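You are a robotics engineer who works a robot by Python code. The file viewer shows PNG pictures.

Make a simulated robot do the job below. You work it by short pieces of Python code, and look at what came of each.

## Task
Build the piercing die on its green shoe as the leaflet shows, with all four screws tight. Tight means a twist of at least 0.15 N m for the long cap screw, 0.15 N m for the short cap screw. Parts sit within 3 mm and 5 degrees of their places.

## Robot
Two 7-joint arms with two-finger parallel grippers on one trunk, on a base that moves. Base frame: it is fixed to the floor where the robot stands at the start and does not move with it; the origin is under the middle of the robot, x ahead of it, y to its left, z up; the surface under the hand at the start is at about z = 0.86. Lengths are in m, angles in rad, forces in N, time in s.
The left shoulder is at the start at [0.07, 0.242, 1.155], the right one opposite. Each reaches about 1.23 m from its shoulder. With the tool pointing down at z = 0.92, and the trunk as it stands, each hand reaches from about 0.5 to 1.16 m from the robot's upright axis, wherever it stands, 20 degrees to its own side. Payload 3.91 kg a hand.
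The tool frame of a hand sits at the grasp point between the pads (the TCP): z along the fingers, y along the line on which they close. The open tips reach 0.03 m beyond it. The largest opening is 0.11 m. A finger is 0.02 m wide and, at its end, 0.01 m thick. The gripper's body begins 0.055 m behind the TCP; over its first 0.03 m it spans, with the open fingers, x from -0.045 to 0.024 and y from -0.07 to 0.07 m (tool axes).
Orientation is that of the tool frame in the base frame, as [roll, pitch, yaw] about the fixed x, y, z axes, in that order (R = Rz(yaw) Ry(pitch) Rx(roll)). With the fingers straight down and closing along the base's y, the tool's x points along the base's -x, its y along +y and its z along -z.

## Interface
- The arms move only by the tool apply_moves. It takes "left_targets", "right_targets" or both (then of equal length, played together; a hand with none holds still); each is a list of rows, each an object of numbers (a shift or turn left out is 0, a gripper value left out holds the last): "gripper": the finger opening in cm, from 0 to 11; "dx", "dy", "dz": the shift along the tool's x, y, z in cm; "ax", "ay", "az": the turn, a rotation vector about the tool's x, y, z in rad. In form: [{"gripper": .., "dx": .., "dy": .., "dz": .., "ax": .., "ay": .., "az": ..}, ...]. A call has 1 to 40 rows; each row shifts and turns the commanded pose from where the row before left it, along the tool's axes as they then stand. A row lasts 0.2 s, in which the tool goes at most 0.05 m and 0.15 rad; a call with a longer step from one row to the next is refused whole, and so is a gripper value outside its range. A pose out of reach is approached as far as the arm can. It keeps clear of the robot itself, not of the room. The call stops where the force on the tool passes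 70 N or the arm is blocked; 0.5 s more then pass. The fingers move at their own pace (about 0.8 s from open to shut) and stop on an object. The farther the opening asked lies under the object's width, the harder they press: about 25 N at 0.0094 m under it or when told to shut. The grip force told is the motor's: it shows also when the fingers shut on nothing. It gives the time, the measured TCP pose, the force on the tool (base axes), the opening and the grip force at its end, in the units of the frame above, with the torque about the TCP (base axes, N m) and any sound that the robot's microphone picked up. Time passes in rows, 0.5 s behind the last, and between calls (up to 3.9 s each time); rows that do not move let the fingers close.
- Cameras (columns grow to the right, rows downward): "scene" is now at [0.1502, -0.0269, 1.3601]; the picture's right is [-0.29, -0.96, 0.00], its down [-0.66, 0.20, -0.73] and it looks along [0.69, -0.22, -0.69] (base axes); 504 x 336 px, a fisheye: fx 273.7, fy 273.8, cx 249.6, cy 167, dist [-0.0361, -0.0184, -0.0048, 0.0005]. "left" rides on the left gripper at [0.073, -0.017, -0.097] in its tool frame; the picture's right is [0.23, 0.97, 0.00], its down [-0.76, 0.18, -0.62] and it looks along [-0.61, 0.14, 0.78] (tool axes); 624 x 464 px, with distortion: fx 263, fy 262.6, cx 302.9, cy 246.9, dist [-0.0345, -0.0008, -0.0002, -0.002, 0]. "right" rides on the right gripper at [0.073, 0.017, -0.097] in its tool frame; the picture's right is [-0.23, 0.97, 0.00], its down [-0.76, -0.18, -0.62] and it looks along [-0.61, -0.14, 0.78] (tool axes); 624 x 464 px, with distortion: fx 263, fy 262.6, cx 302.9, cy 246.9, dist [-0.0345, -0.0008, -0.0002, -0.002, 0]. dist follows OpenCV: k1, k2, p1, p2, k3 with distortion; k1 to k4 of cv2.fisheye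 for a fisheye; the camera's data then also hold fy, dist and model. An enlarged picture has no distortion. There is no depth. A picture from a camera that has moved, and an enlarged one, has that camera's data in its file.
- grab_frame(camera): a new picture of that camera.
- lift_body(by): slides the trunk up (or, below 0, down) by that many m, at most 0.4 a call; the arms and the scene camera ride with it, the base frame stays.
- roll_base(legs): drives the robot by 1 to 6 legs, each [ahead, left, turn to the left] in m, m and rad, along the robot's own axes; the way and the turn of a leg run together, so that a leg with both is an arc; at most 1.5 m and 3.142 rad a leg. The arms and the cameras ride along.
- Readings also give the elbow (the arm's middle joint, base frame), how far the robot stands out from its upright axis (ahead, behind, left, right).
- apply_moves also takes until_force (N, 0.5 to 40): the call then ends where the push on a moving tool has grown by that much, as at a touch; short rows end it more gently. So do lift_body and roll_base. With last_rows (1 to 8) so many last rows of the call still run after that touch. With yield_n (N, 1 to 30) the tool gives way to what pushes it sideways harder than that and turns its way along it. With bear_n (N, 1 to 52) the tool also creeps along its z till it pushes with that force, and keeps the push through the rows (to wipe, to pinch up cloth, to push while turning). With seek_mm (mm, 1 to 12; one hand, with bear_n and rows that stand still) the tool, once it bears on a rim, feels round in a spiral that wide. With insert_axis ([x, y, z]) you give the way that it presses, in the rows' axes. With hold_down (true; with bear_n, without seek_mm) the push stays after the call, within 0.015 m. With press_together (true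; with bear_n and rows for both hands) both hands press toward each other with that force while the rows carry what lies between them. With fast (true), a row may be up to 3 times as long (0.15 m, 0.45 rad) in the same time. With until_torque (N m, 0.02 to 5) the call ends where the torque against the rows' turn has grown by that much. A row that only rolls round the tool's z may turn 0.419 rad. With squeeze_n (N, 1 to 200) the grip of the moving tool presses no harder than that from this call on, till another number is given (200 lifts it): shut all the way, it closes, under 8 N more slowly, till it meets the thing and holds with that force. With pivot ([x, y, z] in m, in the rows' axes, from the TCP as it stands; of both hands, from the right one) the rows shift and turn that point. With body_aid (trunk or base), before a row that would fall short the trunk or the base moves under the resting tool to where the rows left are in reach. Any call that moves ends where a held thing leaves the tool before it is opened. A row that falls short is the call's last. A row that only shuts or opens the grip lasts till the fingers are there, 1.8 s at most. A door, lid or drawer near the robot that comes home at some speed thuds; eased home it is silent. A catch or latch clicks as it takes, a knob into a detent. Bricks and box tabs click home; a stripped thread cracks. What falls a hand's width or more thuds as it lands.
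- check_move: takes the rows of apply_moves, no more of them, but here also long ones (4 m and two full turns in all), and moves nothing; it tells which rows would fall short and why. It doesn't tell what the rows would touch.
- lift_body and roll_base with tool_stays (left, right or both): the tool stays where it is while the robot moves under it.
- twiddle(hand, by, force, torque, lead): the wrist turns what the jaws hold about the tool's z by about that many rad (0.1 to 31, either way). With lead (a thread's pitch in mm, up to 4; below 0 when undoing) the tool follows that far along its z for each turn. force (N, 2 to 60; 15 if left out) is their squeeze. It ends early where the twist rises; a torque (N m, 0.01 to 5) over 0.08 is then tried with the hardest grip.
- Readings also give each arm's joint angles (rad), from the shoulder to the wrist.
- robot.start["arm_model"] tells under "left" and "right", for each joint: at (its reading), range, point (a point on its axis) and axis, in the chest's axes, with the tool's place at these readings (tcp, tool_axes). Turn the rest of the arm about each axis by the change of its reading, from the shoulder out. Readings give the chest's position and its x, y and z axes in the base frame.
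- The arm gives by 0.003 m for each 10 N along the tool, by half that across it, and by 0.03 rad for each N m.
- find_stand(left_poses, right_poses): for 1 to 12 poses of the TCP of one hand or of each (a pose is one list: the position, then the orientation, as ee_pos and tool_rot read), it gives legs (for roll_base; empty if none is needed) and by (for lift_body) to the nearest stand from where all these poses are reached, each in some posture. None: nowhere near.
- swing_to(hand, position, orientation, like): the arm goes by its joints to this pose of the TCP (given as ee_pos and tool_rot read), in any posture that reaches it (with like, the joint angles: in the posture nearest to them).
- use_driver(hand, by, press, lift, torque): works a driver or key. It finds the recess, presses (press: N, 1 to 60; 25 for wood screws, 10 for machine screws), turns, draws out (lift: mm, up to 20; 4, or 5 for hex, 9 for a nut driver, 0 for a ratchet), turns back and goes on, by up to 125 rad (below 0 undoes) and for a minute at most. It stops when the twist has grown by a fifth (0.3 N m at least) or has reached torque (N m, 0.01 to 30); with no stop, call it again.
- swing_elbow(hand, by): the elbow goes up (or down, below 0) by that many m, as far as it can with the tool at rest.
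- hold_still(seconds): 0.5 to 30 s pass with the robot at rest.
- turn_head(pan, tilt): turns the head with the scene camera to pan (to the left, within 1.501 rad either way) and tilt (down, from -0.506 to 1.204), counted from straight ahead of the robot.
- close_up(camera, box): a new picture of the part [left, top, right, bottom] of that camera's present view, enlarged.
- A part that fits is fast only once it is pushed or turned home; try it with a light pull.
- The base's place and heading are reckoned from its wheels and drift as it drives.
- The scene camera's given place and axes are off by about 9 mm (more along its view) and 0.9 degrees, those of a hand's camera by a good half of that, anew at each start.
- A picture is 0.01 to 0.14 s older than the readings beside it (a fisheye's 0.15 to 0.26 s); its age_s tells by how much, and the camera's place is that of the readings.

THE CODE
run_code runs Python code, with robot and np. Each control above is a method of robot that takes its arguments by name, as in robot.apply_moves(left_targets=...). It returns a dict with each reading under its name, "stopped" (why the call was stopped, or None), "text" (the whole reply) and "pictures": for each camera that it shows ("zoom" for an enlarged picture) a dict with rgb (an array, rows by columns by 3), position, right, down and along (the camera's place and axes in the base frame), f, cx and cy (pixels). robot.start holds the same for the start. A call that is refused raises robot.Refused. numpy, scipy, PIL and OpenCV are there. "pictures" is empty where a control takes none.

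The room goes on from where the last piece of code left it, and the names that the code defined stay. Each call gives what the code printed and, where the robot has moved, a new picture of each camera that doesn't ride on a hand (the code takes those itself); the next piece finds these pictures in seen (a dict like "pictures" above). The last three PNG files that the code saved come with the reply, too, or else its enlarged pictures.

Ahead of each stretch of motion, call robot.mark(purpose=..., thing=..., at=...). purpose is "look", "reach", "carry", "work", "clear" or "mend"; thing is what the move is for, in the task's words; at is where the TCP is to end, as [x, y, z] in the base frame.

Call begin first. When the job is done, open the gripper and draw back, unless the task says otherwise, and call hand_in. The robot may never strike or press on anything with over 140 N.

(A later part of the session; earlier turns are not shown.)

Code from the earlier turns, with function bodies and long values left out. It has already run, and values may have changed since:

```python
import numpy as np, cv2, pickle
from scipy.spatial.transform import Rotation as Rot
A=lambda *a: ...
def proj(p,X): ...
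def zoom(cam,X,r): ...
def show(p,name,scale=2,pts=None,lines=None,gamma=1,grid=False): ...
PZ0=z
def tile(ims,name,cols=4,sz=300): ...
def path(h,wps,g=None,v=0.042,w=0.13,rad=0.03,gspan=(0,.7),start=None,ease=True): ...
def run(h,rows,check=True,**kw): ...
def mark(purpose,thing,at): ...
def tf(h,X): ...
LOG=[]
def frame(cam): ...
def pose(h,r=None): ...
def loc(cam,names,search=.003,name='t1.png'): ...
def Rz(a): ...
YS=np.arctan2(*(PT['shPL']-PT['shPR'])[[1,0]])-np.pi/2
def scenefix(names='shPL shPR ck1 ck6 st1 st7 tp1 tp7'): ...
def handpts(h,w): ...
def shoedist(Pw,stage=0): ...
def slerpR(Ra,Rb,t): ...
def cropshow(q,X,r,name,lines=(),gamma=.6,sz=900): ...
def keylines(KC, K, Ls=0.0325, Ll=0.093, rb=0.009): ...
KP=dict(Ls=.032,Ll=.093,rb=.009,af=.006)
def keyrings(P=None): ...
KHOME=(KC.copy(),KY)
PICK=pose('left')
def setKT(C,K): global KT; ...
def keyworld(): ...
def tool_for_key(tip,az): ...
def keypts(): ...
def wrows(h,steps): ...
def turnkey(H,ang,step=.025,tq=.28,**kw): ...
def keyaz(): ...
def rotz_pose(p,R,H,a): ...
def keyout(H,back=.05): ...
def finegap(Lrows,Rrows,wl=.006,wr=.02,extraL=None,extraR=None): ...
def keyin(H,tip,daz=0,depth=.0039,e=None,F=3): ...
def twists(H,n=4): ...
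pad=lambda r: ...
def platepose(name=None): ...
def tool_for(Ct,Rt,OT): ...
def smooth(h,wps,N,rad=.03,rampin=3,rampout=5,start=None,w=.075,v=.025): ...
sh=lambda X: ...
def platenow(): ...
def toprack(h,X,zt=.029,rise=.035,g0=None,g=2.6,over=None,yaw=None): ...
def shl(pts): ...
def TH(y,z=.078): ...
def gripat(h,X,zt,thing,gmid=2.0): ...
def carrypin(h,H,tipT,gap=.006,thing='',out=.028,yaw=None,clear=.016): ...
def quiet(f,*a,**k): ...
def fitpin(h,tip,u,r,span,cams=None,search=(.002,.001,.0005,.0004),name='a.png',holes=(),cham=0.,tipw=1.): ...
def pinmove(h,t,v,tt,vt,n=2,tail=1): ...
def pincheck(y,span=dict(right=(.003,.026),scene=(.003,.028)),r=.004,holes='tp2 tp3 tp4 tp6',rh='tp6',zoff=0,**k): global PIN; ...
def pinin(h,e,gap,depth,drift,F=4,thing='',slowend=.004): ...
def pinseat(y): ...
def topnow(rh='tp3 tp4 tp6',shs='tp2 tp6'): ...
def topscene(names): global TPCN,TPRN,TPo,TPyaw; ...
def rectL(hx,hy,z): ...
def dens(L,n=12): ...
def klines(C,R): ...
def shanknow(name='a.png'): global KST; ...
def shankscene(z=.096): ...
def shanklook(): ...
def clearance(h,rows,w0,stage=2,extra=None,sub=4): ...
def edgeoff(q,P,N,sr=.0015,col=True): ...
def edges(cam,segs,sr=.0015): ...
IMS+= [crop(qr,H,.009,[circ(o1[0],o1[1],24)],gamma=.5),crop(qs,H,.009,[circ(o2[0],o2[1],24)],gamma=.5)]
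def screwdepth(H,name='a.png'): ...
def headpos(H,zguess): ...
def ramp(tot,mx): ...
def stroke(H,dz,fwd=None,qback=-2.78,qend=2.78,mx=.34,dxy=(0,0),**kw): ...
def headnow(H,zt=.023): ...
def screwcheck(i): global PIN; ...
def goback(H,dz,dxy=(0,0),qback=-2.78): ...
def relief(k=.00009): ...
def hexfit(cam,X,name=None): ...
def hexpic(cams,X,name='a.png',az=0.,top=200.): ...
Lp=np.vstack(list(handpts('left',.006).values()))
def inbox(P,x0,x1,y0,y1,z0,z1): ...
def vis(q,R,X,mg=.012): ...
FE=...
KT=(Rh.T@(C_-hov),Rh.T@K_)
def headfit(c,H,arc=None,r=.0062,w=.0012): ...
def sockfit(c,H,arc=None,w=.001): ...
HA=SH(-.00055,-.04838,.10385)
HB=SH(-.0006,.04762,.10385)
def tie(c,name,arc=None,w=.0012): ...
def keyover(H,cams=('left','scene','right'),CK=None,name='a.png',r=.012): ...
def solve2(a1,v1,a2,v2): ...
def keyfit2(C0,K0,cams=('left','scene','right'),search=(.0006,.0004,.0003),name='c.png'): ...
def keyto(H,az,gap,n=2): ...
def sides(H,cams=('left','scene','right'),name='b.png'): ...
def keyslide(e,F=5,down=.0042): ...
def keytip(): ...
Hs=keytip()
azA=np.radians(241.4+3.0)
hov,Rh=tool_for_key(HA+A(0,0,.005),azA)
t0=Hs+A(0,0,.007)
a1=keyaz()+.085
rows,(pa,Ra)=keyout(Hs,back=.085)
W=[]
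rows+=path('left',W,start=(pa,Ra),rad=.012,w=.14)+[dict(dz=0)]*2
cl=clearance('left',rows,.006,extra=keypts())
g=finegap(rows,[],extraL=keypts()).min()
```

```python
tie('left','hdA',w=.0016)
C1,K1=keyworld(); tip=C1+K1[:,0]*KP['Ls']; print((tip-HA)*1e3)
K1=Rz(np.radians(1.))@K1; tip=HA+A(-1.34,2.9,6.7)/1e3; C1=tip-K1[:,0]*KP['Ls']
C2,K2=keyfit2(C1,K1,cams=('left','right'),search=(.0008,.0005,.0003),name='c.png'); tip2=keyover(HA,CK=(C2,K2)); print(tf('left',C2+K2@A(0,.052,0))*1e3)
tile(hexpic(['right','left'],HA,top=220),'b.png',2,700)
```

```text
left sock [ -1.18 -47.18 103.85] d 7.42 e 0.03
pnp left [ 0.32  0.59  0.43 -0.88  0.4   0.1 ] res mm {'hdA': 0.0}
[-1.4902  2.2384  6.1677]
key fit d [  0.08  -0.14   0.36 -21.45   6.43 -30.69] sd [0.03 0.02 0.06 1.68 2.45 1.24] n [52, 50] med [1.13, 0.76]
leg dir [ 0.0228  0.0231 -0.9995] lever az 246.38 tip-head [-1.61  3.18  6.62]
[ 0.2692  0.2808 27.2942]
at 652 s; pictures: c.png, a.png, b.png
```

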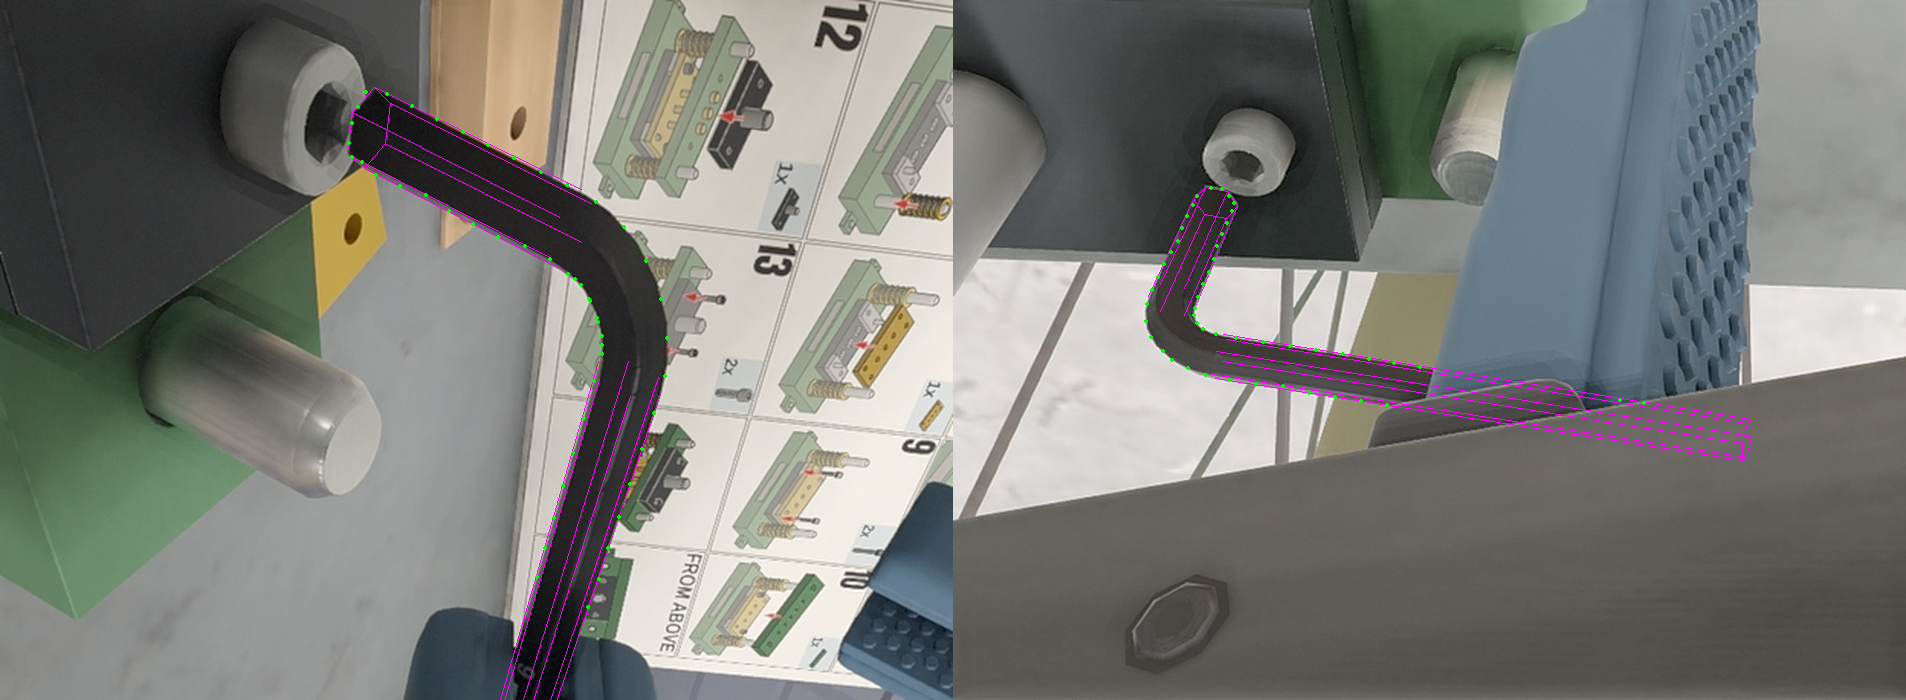

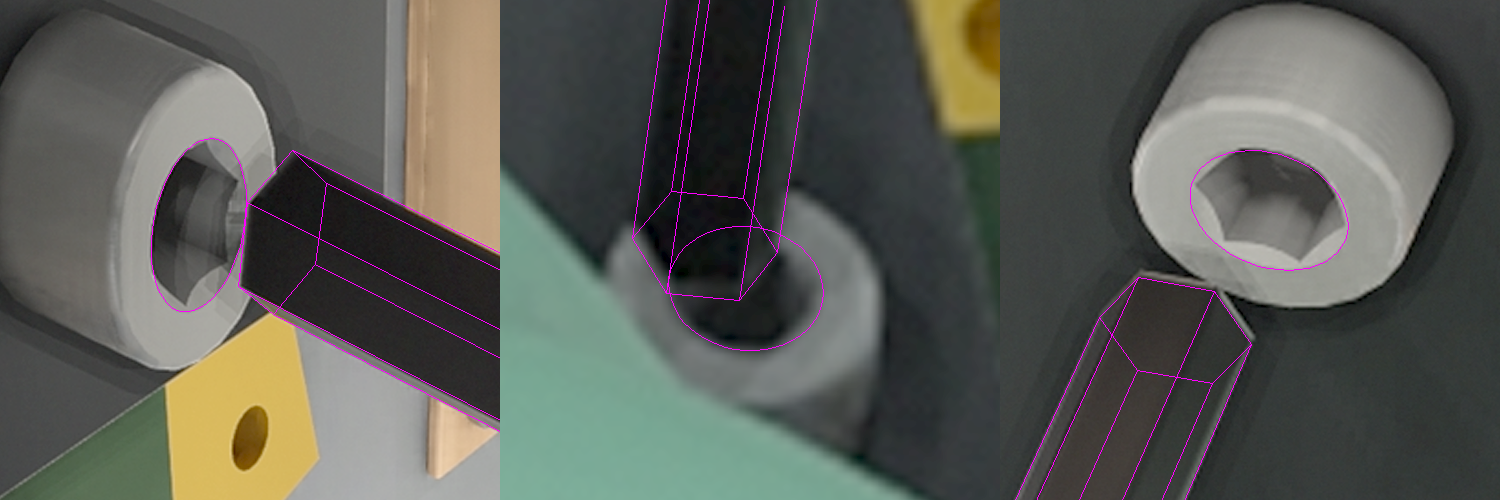

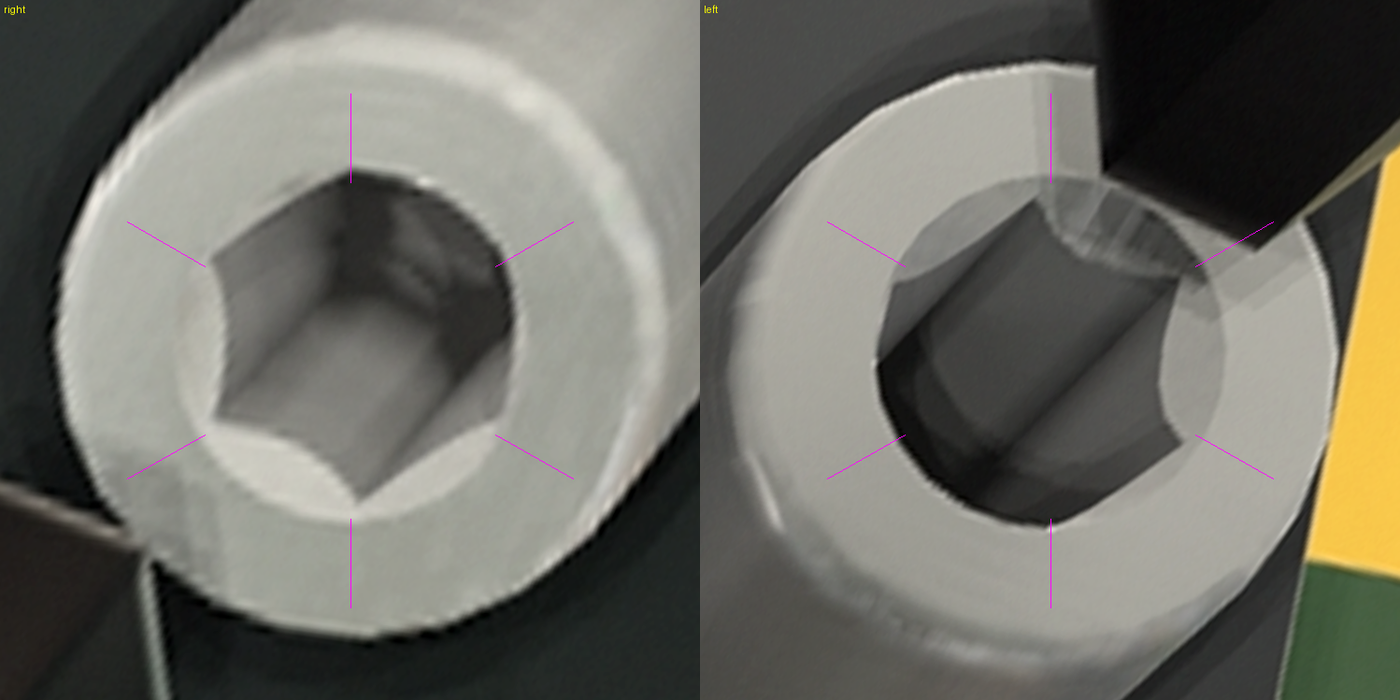

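```python
tip=HA+A(-1.45,3.02,6.65)/1e3; setKT(tip-K2[:,0]*KP['Ls'],K2); azA=np.radians(242.0)
r=keyto(HA,azA,.0018,n=3)
quiet(loc,'right',FE['right'],name=None); quiet(scenefix,FE['scene'])
sides(HA); print((keytip()-HA)*1e3,np.degrees(keyaz()))
```

```text
L p=[ 0.4462 -0.2376  1.0376] yaw=-2.2186 lean=(0.6773,-0.5599) F=[0.4, 0.4, -0.3] M=[-0.03, 0.04, 0.0] w=0.0054 gf=24.7 q=[ 1.68  0.02 -2.02  2.36  0.24 -1.48  0.48]
  t=653.1 stopped=None {'left_mean force': [-0.07, 0.28, -0.34], 'right_mean force': [-0.25, 0.47, 0.15], "left joints allow a turn about the tool's z of": [1.396, -4.189]}
pnp right [-0.08 -0.05  0.28 -0.32  0.01 -0.33] res mm {'ck1': 0.07, 'ck2': 0.01, 'ck3': 0.05, 'ck4': 0.06, 'ck5': 0.01, 'ck6': 0.08, 'ck7': 0.05}
pnp scene [ 0.01 -0.03 -0.01  0.05  0.02  0.01] res mm {'rk3': 0.13, 'rk4': 0.03, 'ck1': 0.08, 'ck2': 0.07, 'ck6': 0.06}
[ 0.8974 -0.5999  0.8601] -118.11928799048563
at 653 s; pictures: scene, b.png
```

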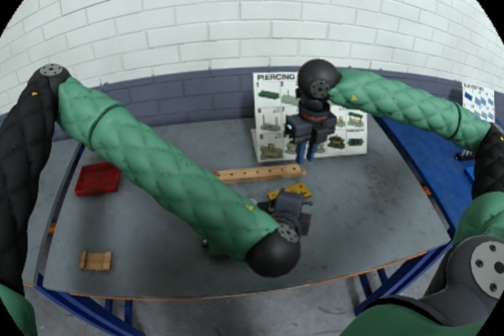

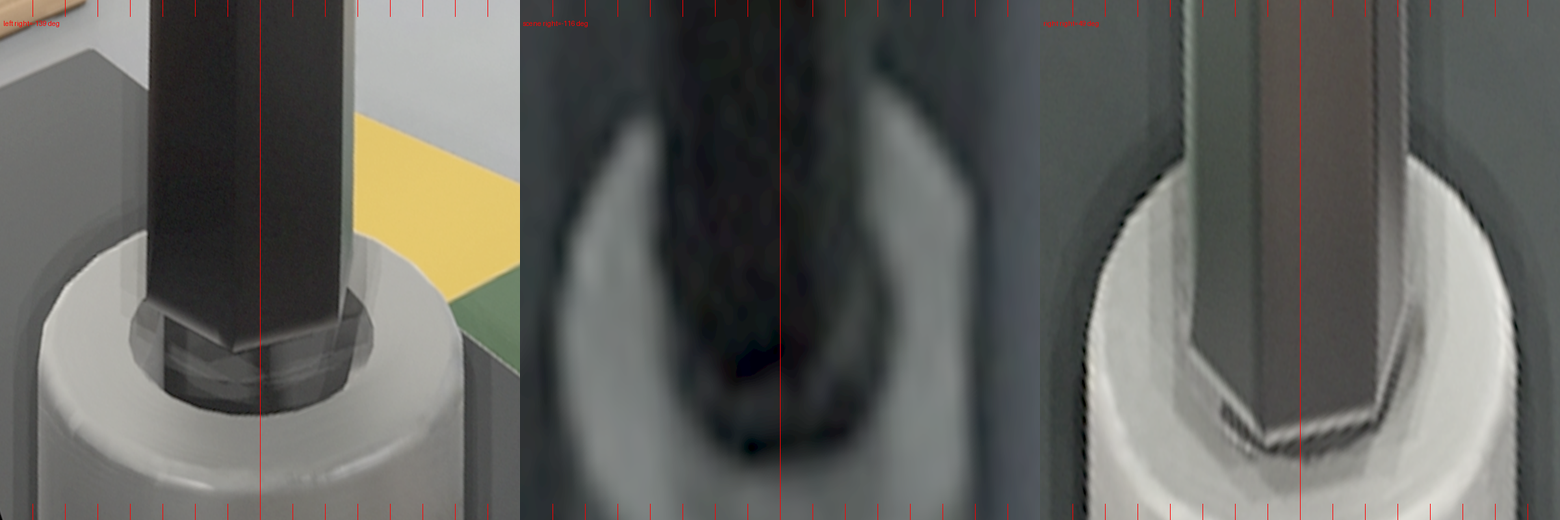

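```python
e=A(-.62,.66,0)/1e3
steps=[e*.7,e*.3+A(0,0,-.0003),A(0,0,-.0006),A(0,0,-.0006)]+[A(0,0,-.001)]*4
mark('carry','hex key',pose('left')[0]+np.sum(steps,0)); r=run('left',wrows('left',steps),until_force=4)
quiet(loc,'right',FE['right'],name=None); quiet(scenefix,FE['scene'])
sides(HA); print((keytip()-HA)*1e3,np.degrees(keyaz()))
```

```text
L p=[ 0.4451 -0.2356  1.0365] yaw=-2.2176 lean=(0.6751,-0.5637) F=[-1.2, -0.6, -1.0] M=[-0.06, 0.06, -0.02] w=0.0054 gf=24.5 q=[ 1.67  0.03 -2.02  2.36  0.23 -1.47  0.49]
  t=655.0 stopped=stopped in row 7 (left hand): the force on the tool changed by as much as was asked; the commanded pose now lies on the row's line, as far along as the tool got {"left joints allow a turn about the tool's z of": [1.396, -4.014], 'stopped in row 7 (left hand)': "the force on the tool changed by as much as was asked; the commanded pose now lies on the row's line, as far along as the tool got"}
pnp right [-0.   -0.07  0.3  -0.32  0.16 -0.18] res mm {'ck1': 0.07, 'ck2': 0.01, 'ck3': 0.05, 'ck4': 0.06, 'ck5': 0.01, 'ck6': 0.08, 'ck7': 0.05}
pnp scene [ 0.03 -0.04 -0.    0.08  0.06  0.  ] res mm {'rk3': 0.14, 'rk4': 0.09, 'ck1': 0.05, 'ck2': 0.07, 'ck6': 0.03}
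[ 0.3145  0.5697 -0.6447] -118.08094513432529
at 655 s; pictures: scene, b.png
```

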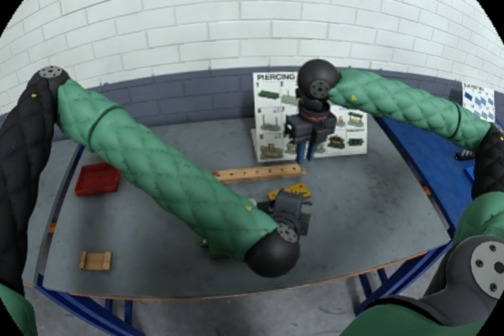

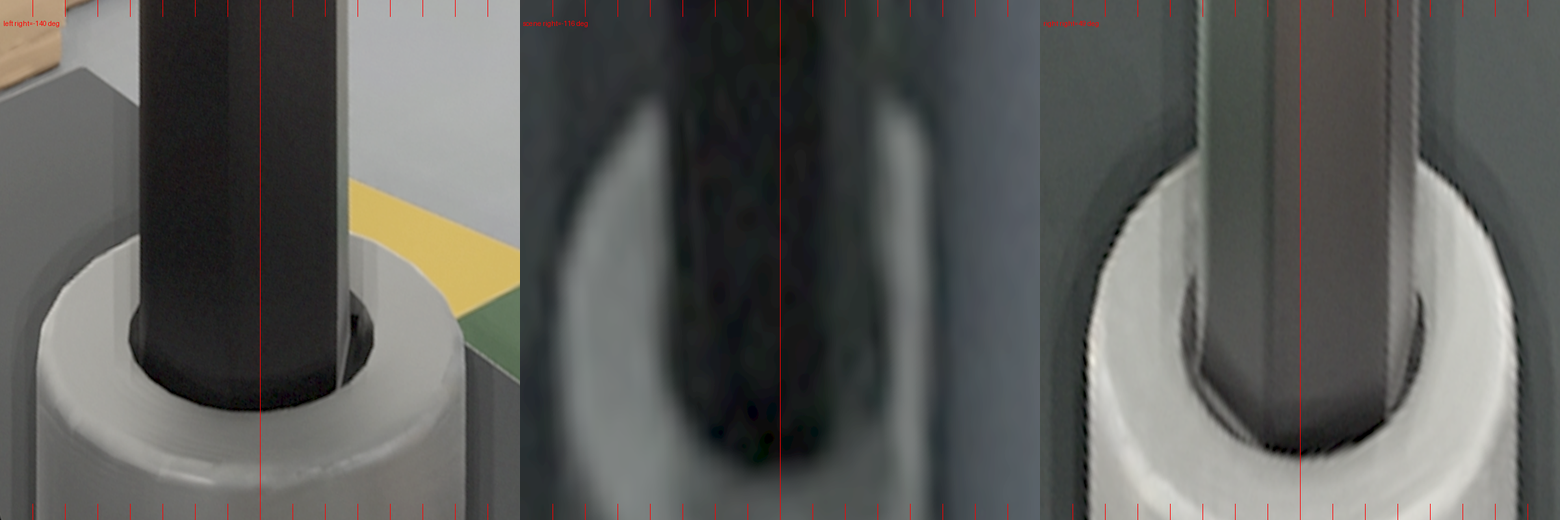

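```python
r=keyslide(A(-.35,-.25)/1e3,F=5,down=.0036)
quiet(loc,'right',FE['right'],name=None); quiet(scenefix,FE['scene'])
sides(HA); print((keytip()-HA)*1e3,np.degrees(keyaz()))
```

```text
L p=[ 0.4456 -0.2357  1.0318] yaw=-2.2166 lean=(0.6797,-0.5609) F=[1.3, 1.5, 0.9] M=[0.06, -0.06, 0.05] w=0.0054 gf=24.9 q=[ 1.67  0.02 -2.03  2.36  0.22 -1.48  0.48]
  t=657.7 stopped=None {"left joints allow a turn about the tool's z of": [1.396, -4.014]}
pnp right [-0.01 -0.06  0.34 -0.38  0.24 -0.31] res mm {'ck1': 0.06, 'ck2': 0.02, 'ck3': 0.05, 'ck4': 0.06, 'ck5': 0.04, 'ck6': 0.09, 'ck7': 0.05}
pnp scene [ 0.06 -0.03 -0.01  0.06  0.12 -0.  ] res mm {'rk3': 0.12, 'rk4': 0.06, 'ck1': 0.1, 'ck2': 0.11, 'ck6': 0.01}
[ 0.3415  0.1499 -5.2765] -118.05850438869072
at 658 s; pictures: scene, b.png
```

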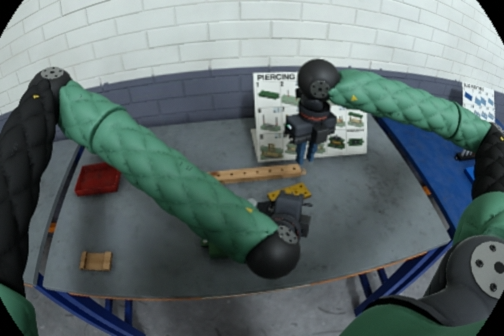

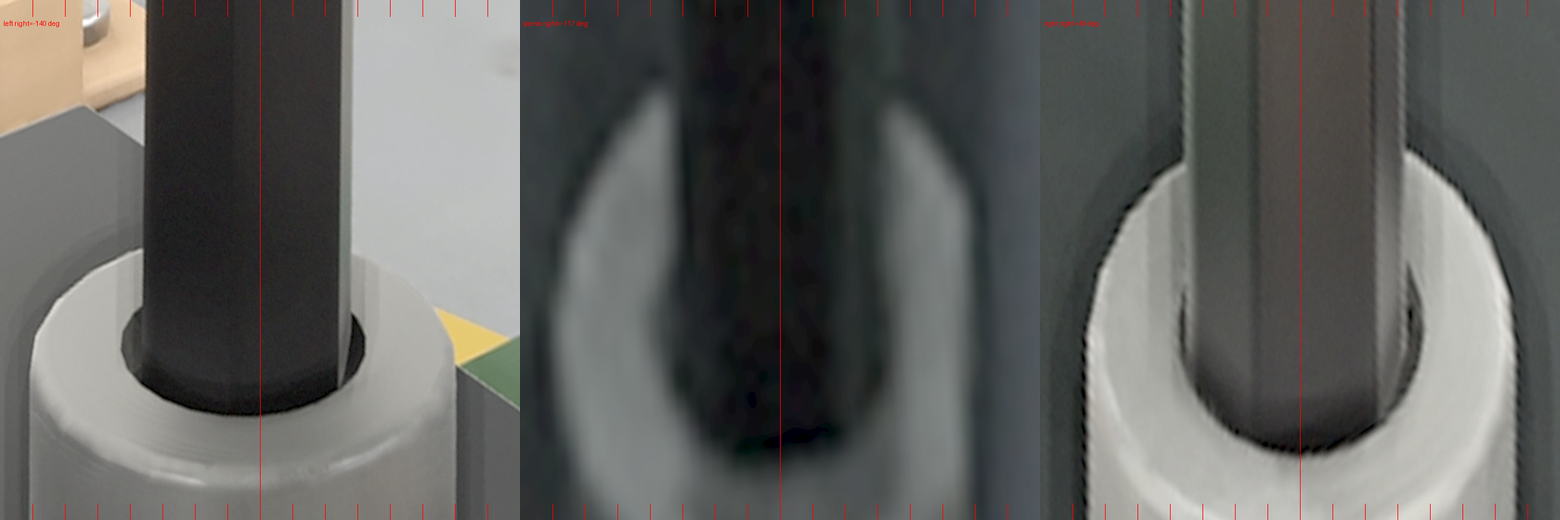

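```python
Hs=keytip(); a0=keyaz(); p,R=pose('left'); mark('work','short cap screw',rotz_pose(p,R,HA,-.56)[0])
r=turnkey(Hs,.56,step=.03,tq=.25); print('turned %.1f'%np.degrees(a0-keyaz()))
quiet(loc,'right',FE['right'],name=None); sides(HA)
print(shoedist(pose('left')[0]+Lp@pose('left')[1].T,2))
```

```text
L p=[ 0.4361 -0.2096  1.0324] yaw=-2.7746 lean=(0.2755,-0.8378) F=[-0.4, -4.2, 1.0] M=[-0.13, 0.1, 0.03] w=0.0054 gf=25.0 q=[ 1.76  0.22 -2.14  2.4  -0.04 -0.83  0.33]
  t=662.5 stopped=None {"left joints allow a turn about the tool's z of": [1.92, -4.712]}
twist about the screw 0.249
turned 32.0
pnp right [ 0.36  0.31  0.14 -0.92  0.98  0.43] res mm {'ck1': 0.03, 'ck2': 0.05, 'ck3': 0.06, 'ck4': 0.04, 'ck5': 0.03, 'ck6': 0.04, 'ck7': 0.02}
(np.float64(0.026489887362946912), 'shp')
at 663 s; pictures: scene, b.png
```

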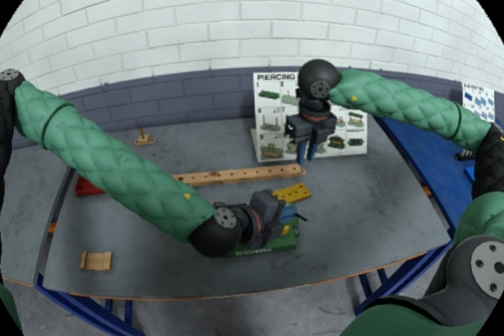

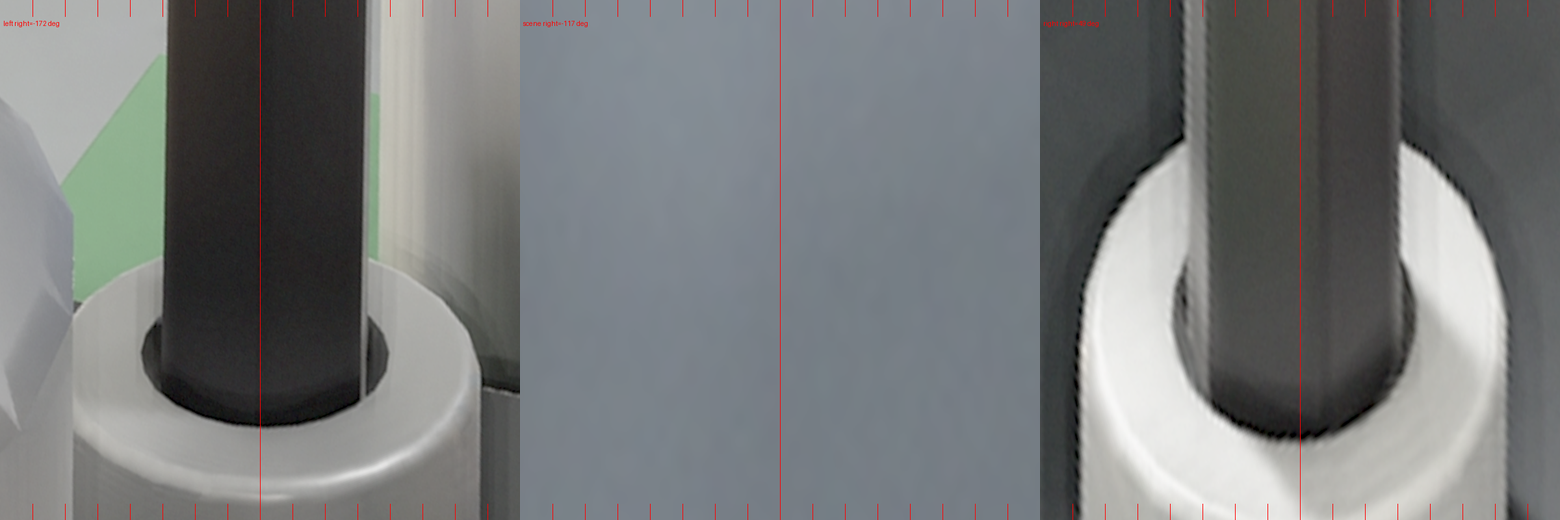

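```python
r=turnkey(Hs,.09,step=.03,tq=.2); print('turned %.1f'%np.degrees(a0-keyaz()))
out=twists(Hs,2)
z=frame('left'); show(z,'a.png',1.4,gamma=.7)
```

```text
L p=[ 0.4352 -0.2047  1.031 ] yaw=-2.8636 lean=(0.2006,-0.8582) F=[1.6, -4.4, 0.6] M=[-0.14, 0.07, 0.05] w=0.0054 gf=24.5 q=[ 1.77  0.24 -2.15  2.38 -0.08 -0.72  0.31]
  t=663.5 stopped=None {"left joints allow a turn about the tool's z of": [2.094, -4.887]}
twist about the screw 0.284
turned 37.0
[ 0.82 -4.4   0.74] [-0.1   0.07 -0.04] twist 0.194
[ 1.03 -4.23  0.12] [-0.1   0.06 -0.05] twist 0.175
  t=664.5 stopped=None {'left_mean force': [1.03, -4.23, 0.12], 'right_mean force': [0.18, -0.06, 0.19]}
mean 0.184
at 664 s; pictures: scene, a.png
```

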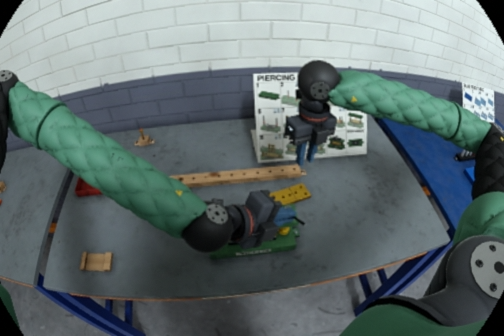

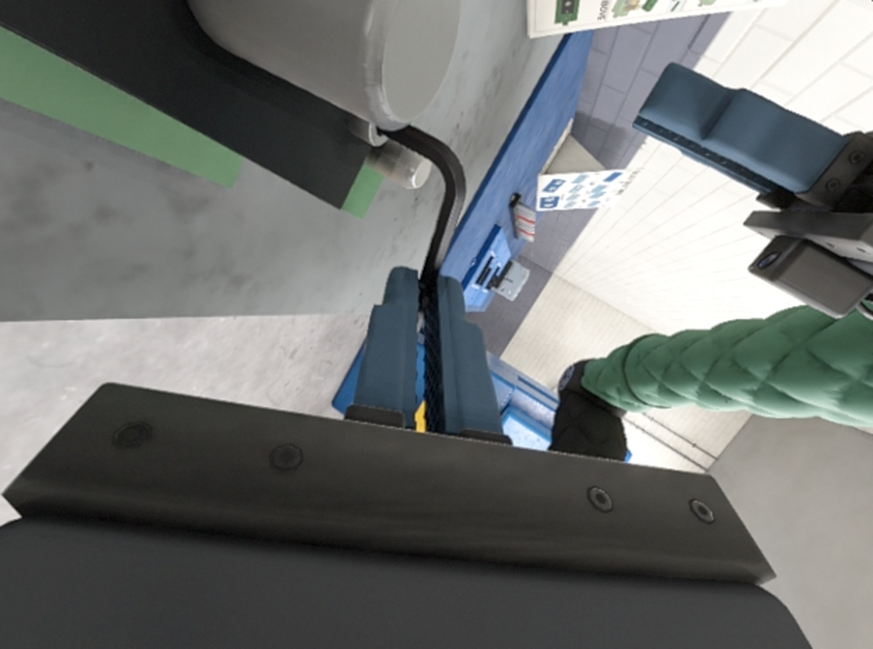

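```python
p,R=pose('left'); mark('work','short cap screw',rotz_pose(p,R,HA,-.18)[0])
r=turnkey(Hs,.18,step=.03,tq=.2); print('turned %.1f'%np.degrees(a0-keyaz()))
out=twists(Hs,2)
print(shoedist(pose('left')[0]+Lp@pose('left')[1].T,2))
quiet(loc,'right',FE['right'],name=None)
C1,K1=keyworld(); mid=C1+K1@A(.012,.03,0)
tile([cropshow(zoom(c,mid,.06),mid,.055,None,keylines(C1,K1,KP['Ls'],KP['Ll'],KP['rb']),sz=600)[0] for c in ('left','scene','right')],'b.png',3,600)
```

```text
L p=[ 0.436  -0.1973  1.0317] yaw=-3.0506 lean=(0.0366,-0.8807) F=[-0.9, -4.6, 0.4] M=[-0.11, 0.17, 0.1] w=0.0054 gf=25.1 q=[ 1.78  0.3  -2.16  2.35 -0.16 -0.47  0.27]
  t=666.0 stopped=None {"left joints allow a turn about the tool's z of": [4.363, -4.887]}
twist about the screw 0.349
turned 47.8
[-0.14 -4.5   0.9 ] [-0.17  0.16 -0.02] twist 0.218
[-0.33 -4.34  0.47] [-0.12  0.14 -0.01] twist 0.221
  t=667.0 stopped=None {'left_mean force': [-0.33, -4.34, 0.47], 'right_mean force': [-0.19, -0.14, -0.08]}
mean 0.219
(np.float64(0.024875693952681754), 'shp')
pnp right [ 0.4   0.29  0.2  -1.    1.13  0.43] res mm {'ck1': 0.03, 'ck2': 0.01, 'ck3': 0.06, 'ck4': 0.03, 'ck5': 0.03, 'ck6': 0.04, 'ck7': 0.02}
at 667 s; pictures: scene, b.png
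```

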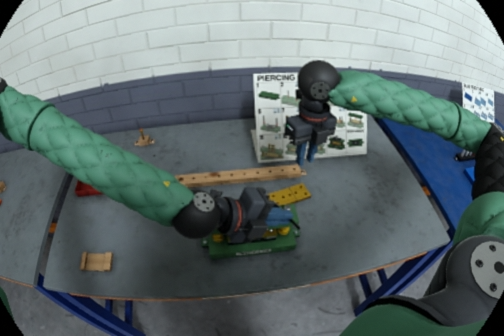

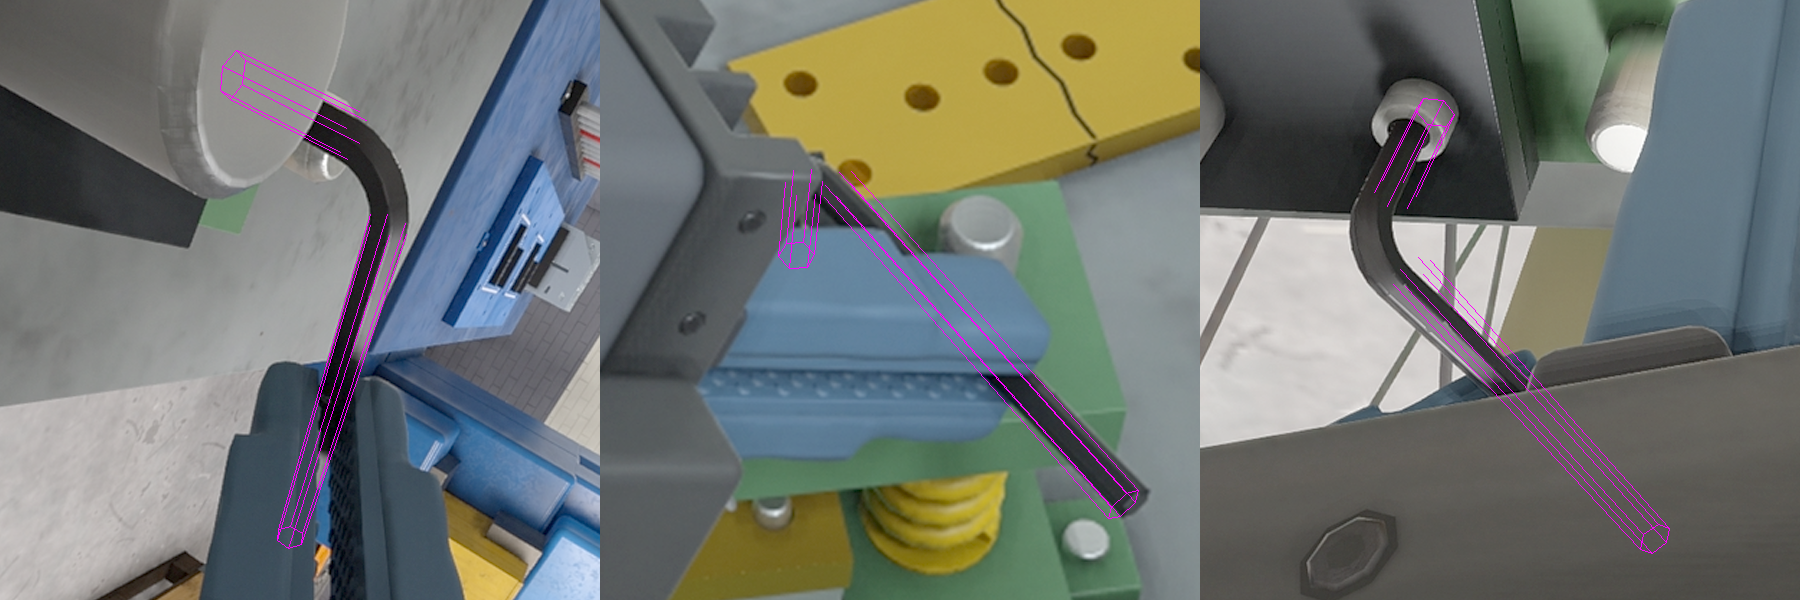

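```python
print(KHOME,PICK,KP)
KCh=A(.5109,.2591,.874); KRh=Rz(-.2642)
X=KCh+KRh@A(.01,.045,0); z=zoom('scene',X,.075); show(z,'a.png',2,lines=keylines(KCh,KRh,KP['Ls'],KP['Ll'],KP['rb']),gamma=.7)
# key's present pose: short leg is in the socket
C1,K1=keyworld(); K1=Rz(np.radians(4.5))@K1; tipn=HA-A(0,0,.0042); C1=tipn-K1[:,0]*KP['Ls']
mid=C1+K1@A(.012,.03,0)
tile([cropshow(zoom(c,mid,.06),mid,.055,None,keylines(C1,K1,KP['Ls'],KP['Ll'],KP['rb']),sz=600)[0] for c in ('left','scene','right')],'b.png',3,600)
print(tf('left',C1+K1@A(0,.052,0))*1e3, pose('left')[1].T@K1)
```

```text
(array([0.5109, 0.2591, 0.8718]), -0.2642) (array([0.5122, 0.314 , 0.8965]), array([[-0.2608, -0.8359,  0.4829],
       [-0.9654,  0.2269, -0.1286],
       [-0.0021, -0.4997, -0.8662]])) {'Ls': 0.03225, 'Ll': 0.0907, 'rb': 0.0096, 'af': 0.0058}
[ 1.7033  2.525  27.6828] [[ 0.0841 -0.9692 -0.2314]
 [-0.875   0.0393 -0.4825]
 [ 0.4767  0.243  -0.8448]]
at 667 s; pictures: a.png, b.png
```

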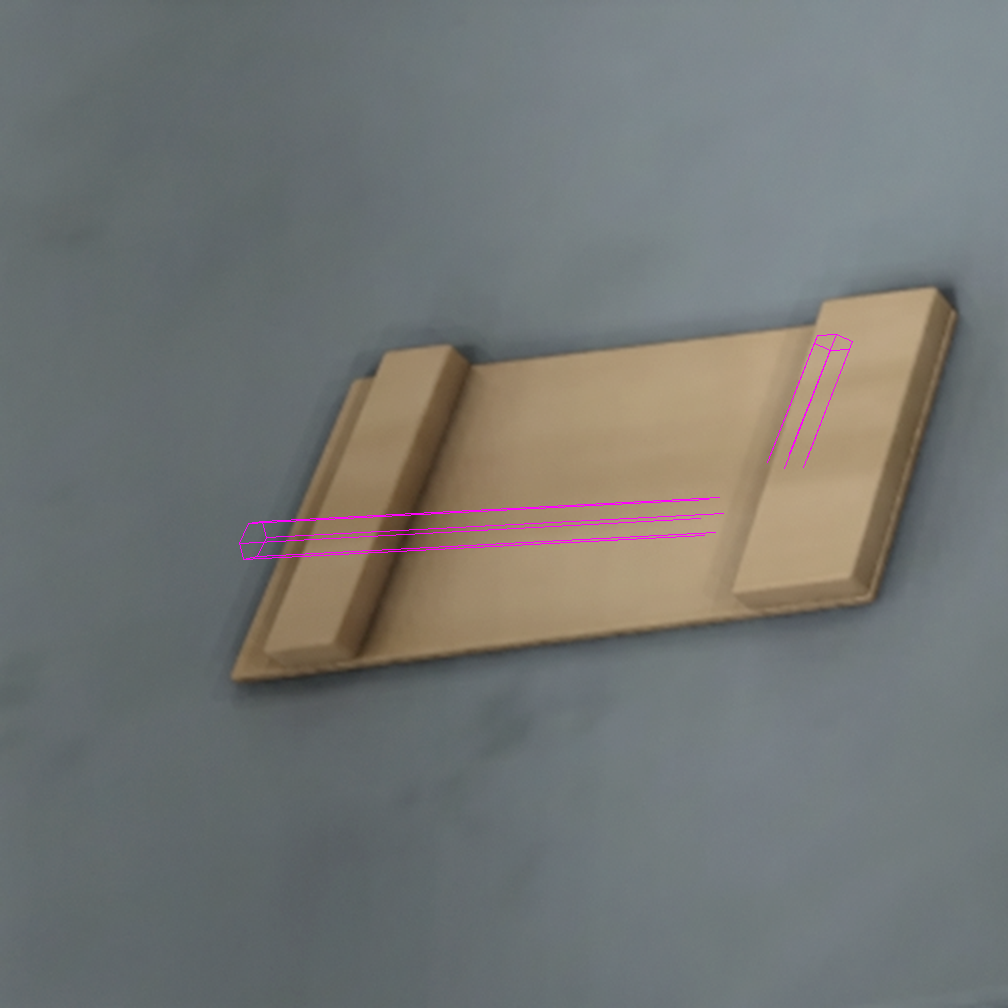

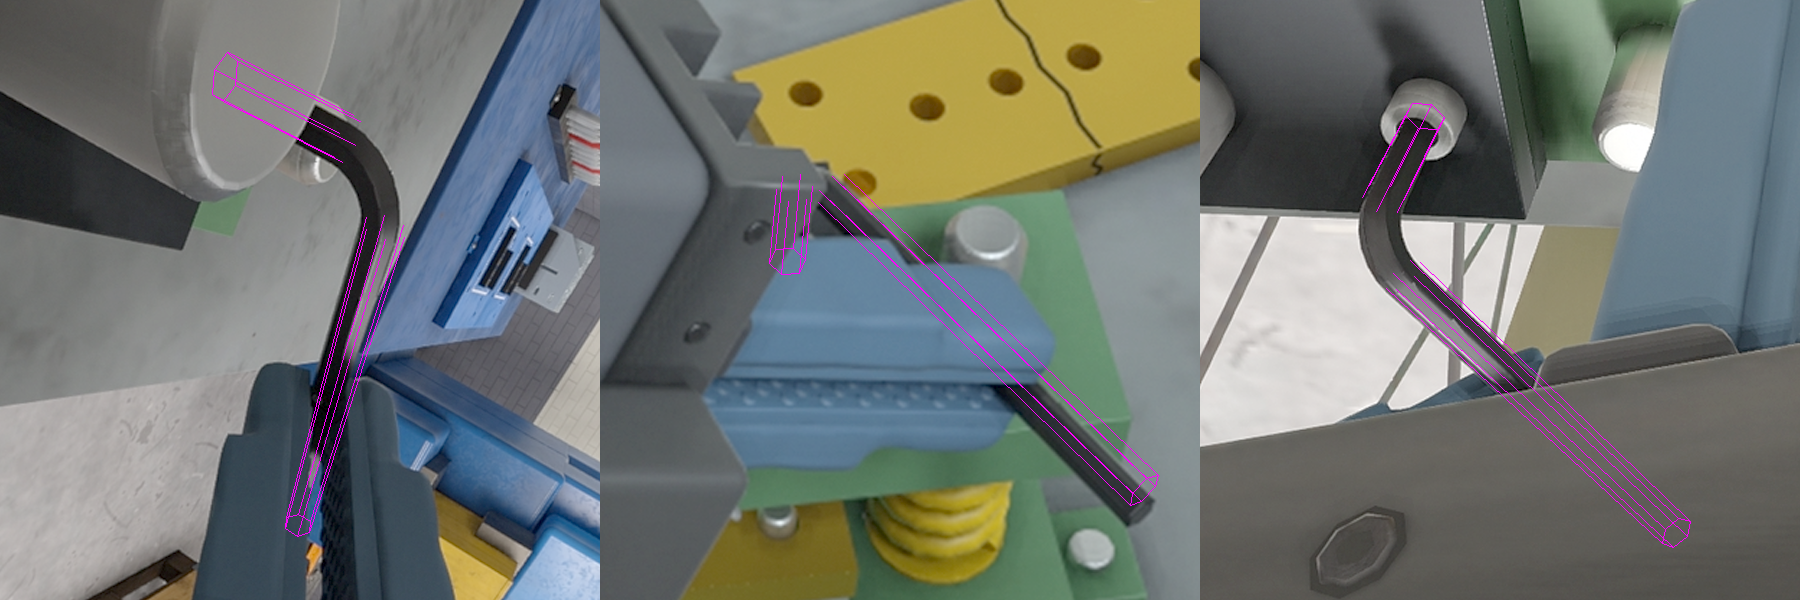

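```python
import os
print(os.getcwd(), [f for f in os.listdir('.') if not f[0].isdigit()][:80])
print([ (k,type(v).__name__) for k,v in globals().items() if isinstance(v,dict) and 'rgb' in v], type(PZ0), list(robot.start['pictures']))
ims=[]
for c,p0 in robot.start['pictures'].items():
    p0=dict(p0); p0['cam']=c; p0['view']=0
    uv=proj(p0,X)[0]; print(c,uv)
    if 0<uv[0]<p0['rgb'].shape[1] and 0<uv[1]<p0['rgb'].shape[0]:
        ims.append(cropshow(p0,X,.08,None,keylines(KCh,KRh,KP['Ls'],KP['Ll'],KP['rb'])[:1],sz=700)[0])
tile(ims,'a.png',2,700)
```

```text
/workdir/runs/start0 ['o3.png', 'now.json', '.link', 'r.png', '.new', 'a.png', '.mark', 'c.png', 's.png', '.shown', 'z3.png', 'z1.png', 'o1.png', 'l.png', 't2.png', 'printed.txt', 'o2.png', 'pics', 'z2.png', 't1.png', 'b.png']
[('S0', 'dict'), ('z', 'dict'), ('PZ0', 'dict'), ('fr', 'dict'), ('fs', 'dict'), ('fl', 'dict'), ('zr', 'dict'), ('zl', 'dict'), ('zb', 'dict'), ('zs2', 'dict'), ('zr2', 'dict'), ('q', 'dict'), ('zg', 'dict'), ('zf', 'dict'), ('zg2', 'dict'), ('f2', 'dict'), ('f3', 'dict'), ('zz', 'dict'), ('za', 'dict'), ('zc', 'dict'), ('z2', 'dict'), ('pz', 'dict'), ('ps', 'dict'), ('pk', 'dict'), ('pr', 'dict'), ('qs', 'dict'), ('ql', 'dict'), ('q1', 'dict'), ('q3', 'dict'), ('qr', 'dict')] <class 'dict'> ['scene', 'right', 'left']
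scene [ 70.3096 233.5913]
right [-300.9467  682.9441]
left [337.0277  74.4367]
at 667 s; pictures: a.png
```

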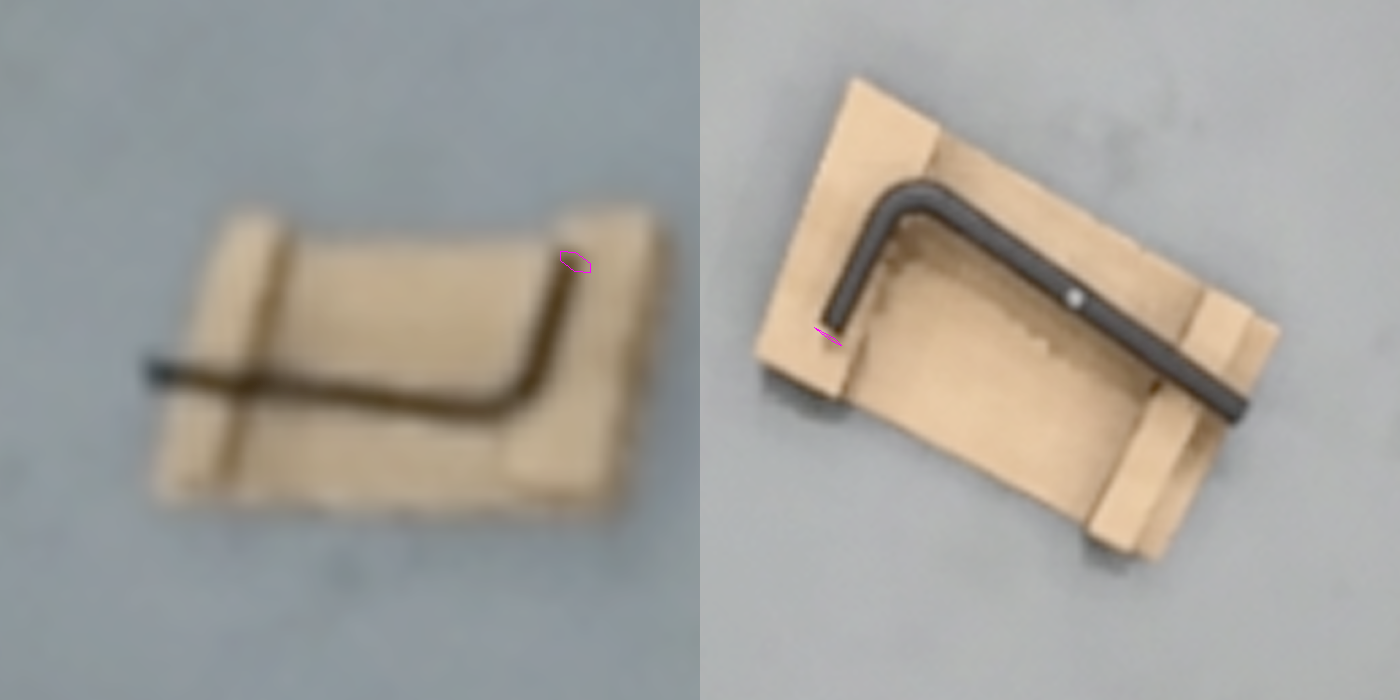

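```python
i0=[i for i,l in enumerate(LOG) if np.linalg.norm(np.array(l['left_ee_pos'])-PICK[0])<.003]; print([(LOG[i]['t'],LOG[i]['left_joint angles'],LOG[i]['chest position']) for i in i0[:2]])
KT_A=(KT[0].copy(),KT[1].copy())
g_=KT[0]+KT[1]@A(0,.052,0); sk=np.arctan2(KT[1][2,1],-KT[1][0,1]); print('grip',g_*1e3,'skew',sk)
D_=Rot.from_rotvec([0,.04,0]).as_matrix(); KTn=(g_+D_@(KT[0]-g_),D_@KT[1]); print('skew now',np.arctan2(KTn[1][2,1],-KTn[1][0,1]))
KCp=KCh+KRh@A(0,-.004,0)
hov,Rh=tool_for(KCp+A(0,0,.014),KRh,KTn); print(hov,Rh[:,2])
for dz in (0,):
    q,R=tool_for(KCp,KRh,KTn); Pw=q+handpts('left',.0056)['fing']@R.T; print('lowest finger point',Pw[:,2].min(),'at pick',(PICK[0]+handpts('left',.0056)['fing']@PICK[1].T)[:,2].min())
rows,(pa,Ra)=keyout(HA,back=.07)
W=[(pa+A(-.002,0,.022),Ra),(pa+A(-.01,.05,.05),Ra),(A(.45,.10,1.06),slerpR(Ra,Rh,.45)),(hov+A(0,-.025,.07),slerpR(Ra,Rh,.92)),(hov+A(0,0,.02),Rh),(hov,Rh)]
rows+=path('left',W,start=(pa,Ra),rad=[.01,.03,.05,.03,.008],w=.14)+[dict(dz=0)]*2
kpn=KTn[0]+keyrings().reshape(-1,3)@KTn[1].T
print(len(rows),clearance('left',rows,.006,extra=kpn)); print(robot.check_move(left_targets=rows)['text'])
```

```text
[(386.0, [0.92, 1.36, -1.496, 2.456, -2.581, 1.035, -0.492], [0.0078, 0.0017, 1.2909]), (387.2, [0.92, 1.358, -1.496, 2.454, -2.576, 1.035, -0.494], [0.0077, 0.0018, 1.2909])]
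grip [ 0.2185  0.4078 27.4743] skew 0.17678708968057308
skew now 0.2167870896805731
[0.5097 0.3032 0.9117] [ 0.5125  0.0842 -0.8546]
lowest finger point 0.8639987089421116 at pick 0.8640774841883071
28 [(3, 'shp'), (3, 'shp'), (3, 'shp'), (6, 'shp'), (15, 'shp'), (12, 'shank'), (15, 'shank'), (26, 'shank'), (46, 'shank'), (51, 'postL'), (54, 'postL'), (67, 'postL'), (86, 'postL'), (107, 'top'), (126, 'top'), (140, 'table'), (131, 'table'), (123, 'table'), (115, 'table'), (108, 'table'), (101, 'table'), (95, 'table'), (87, 'table'), (57, 'table'), (31, 'table'), (19, 'table'), (19, 'table'), (19, 'table')]
left hand would fall short: row 14, 16, 18, 20, 21, 22, 23, 24, 25 (row 14: joint 4 at its end (1 is at the shoulder); short by 0.021 m and 0.087 rad; another posture of the arm reaches the last pose; with body_aid the robot looks for a place from which the rows are in reach)
at 667 s; pictures: scene
```

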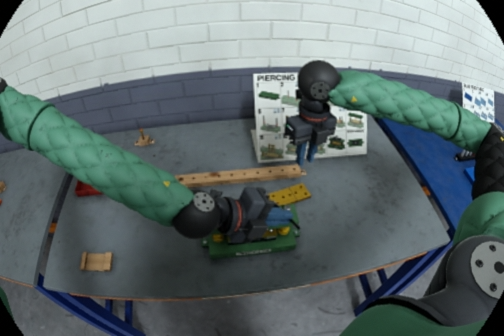

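```python
KCp=KCh+KRh@A(.003,-.004,0); hov,Rh=tool_for(KCp+A(0,0,.013),KRh,KTn)
rows0,(pa,Ra)=keyout(HA,back=.07); ok=[]
for xm,dx2,dx3 in ((.52,.03,.006),(.55,.04,.01),(.57,.055,.012),(.6,.07,.015)):
    W=[(pa+A(-.004,0,.024),Ra),(pa+A(0,.05,.055),Ra),(A(xm,.10,1.06),slerpR(Ra,Rh,.45)),(hov+A(dx2,-.025,.06),slerpR(Ra,Rh,.92)),(hov+A(dx3,0,.018),Rh),(hov,Rh)]
    rows=rows0+path('left',W,start=(pa,Ra),rad=[.01,.03,.05,.03,.008],w=.14)+[dict(dz=0)]*2
    c=robot.check_move(left_targets=rows)['text']; print(xm,len(rows),c[:200])
    if 'every row' in c: print(clearance('left',rows,.006,extra=kpn),finegap(rows,[],extraL=kpn).min()); ok.append(rows)
```

```text
0.52 28 every row is in reach
[(3, 'shp'), (3, 'shp'), (3, 'shp'), (6, 'shp'), (15, 'shp'), (13, 'shank'), (18, 'shank'), (27, 'shank'), (46, 'shank'), (52, 'postL'), (56, 'postL'), (71, 'postL'), (90, 'postL'), (110, 'postL'), (130, 'top'), (139, 'table'), (128, 'table'), (119, 'table'), (109, 'table'), (101, 'table'), (93, 'table'), (86, 'table'), (77, 'table'), (52, 'table'), (30, 'table'), (18, 'table'), (18, 'table'), (18, 'table')] 0.10513273473781637
0.55 28 every row is in reach
[(3, 'shp'), (3, 'shp'), (3, 'shp'), (6, 'shp'), (15, 'shp'), (13, 'shank'), (18, 'shank'), (27, 'shank'), (48, 'shank'), (53, 'postL'), (60, 'postL'), (72, 'postL'), (89, 'postL'), (111, 'postL'), (135, 'top'), (138, 'table'), (128, 'table'), (118, 'table'), (109, 'table'), (101, 'table'), (93, 'table'), (86, 'table'), (77, 'table'), (51, 'table'), (29, 'table'), (18, 'table'), (18, 'table'), (18, 'table')] 0.10513534869445273
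0.57 28 every row is in reach
[(3, 'shp'), (3, 'shp'), (3, 'shp'), (6, 'shp'), (16, 'shp'), (13, 'shank'), (18, 'shank'), (27, 'shank'), (51, 'shank'), (55, 'postL'), (59, 'postL'), (70, 'postL'), (91, 'postL'), (116, 'postL'), (139, 'top'), (138, 'table'), (127, 'table'), (118, 'table'), (108, 'table'), (100, 'table'), (92, 'table'), (85, 'table'), (76, 'table'), (49, 'table'), (28, 'table'), (18, 'table'), (18, 'table'), (18, 'table')] 0.10514409754030873
0.6 28 every row is in reach
[(3, 'shp'), (3, 'shp'), (3, 'shp'), (6, 'shp'), (16, 'shp'), (13, 'shank'), (19, 'shank'), (28, 'shank'), (52, 'shank'), (57, 'postL'), (59, 'postL'), (69, 'postL'), (97, 'top'), (125, 'top'), (146, 'table'), (136, 'table'), (126, 'table'), (116, 'table'), (107, 'table'), (98, 'table'), (91, 'table'), (83, 'table'), (71, 'table'), (47, 'table'), (28, 'table'), (18, 'table'), (18, 'table'), (18, 'table')] 0.10516527211922498
at 667 s; pictures: scene
```

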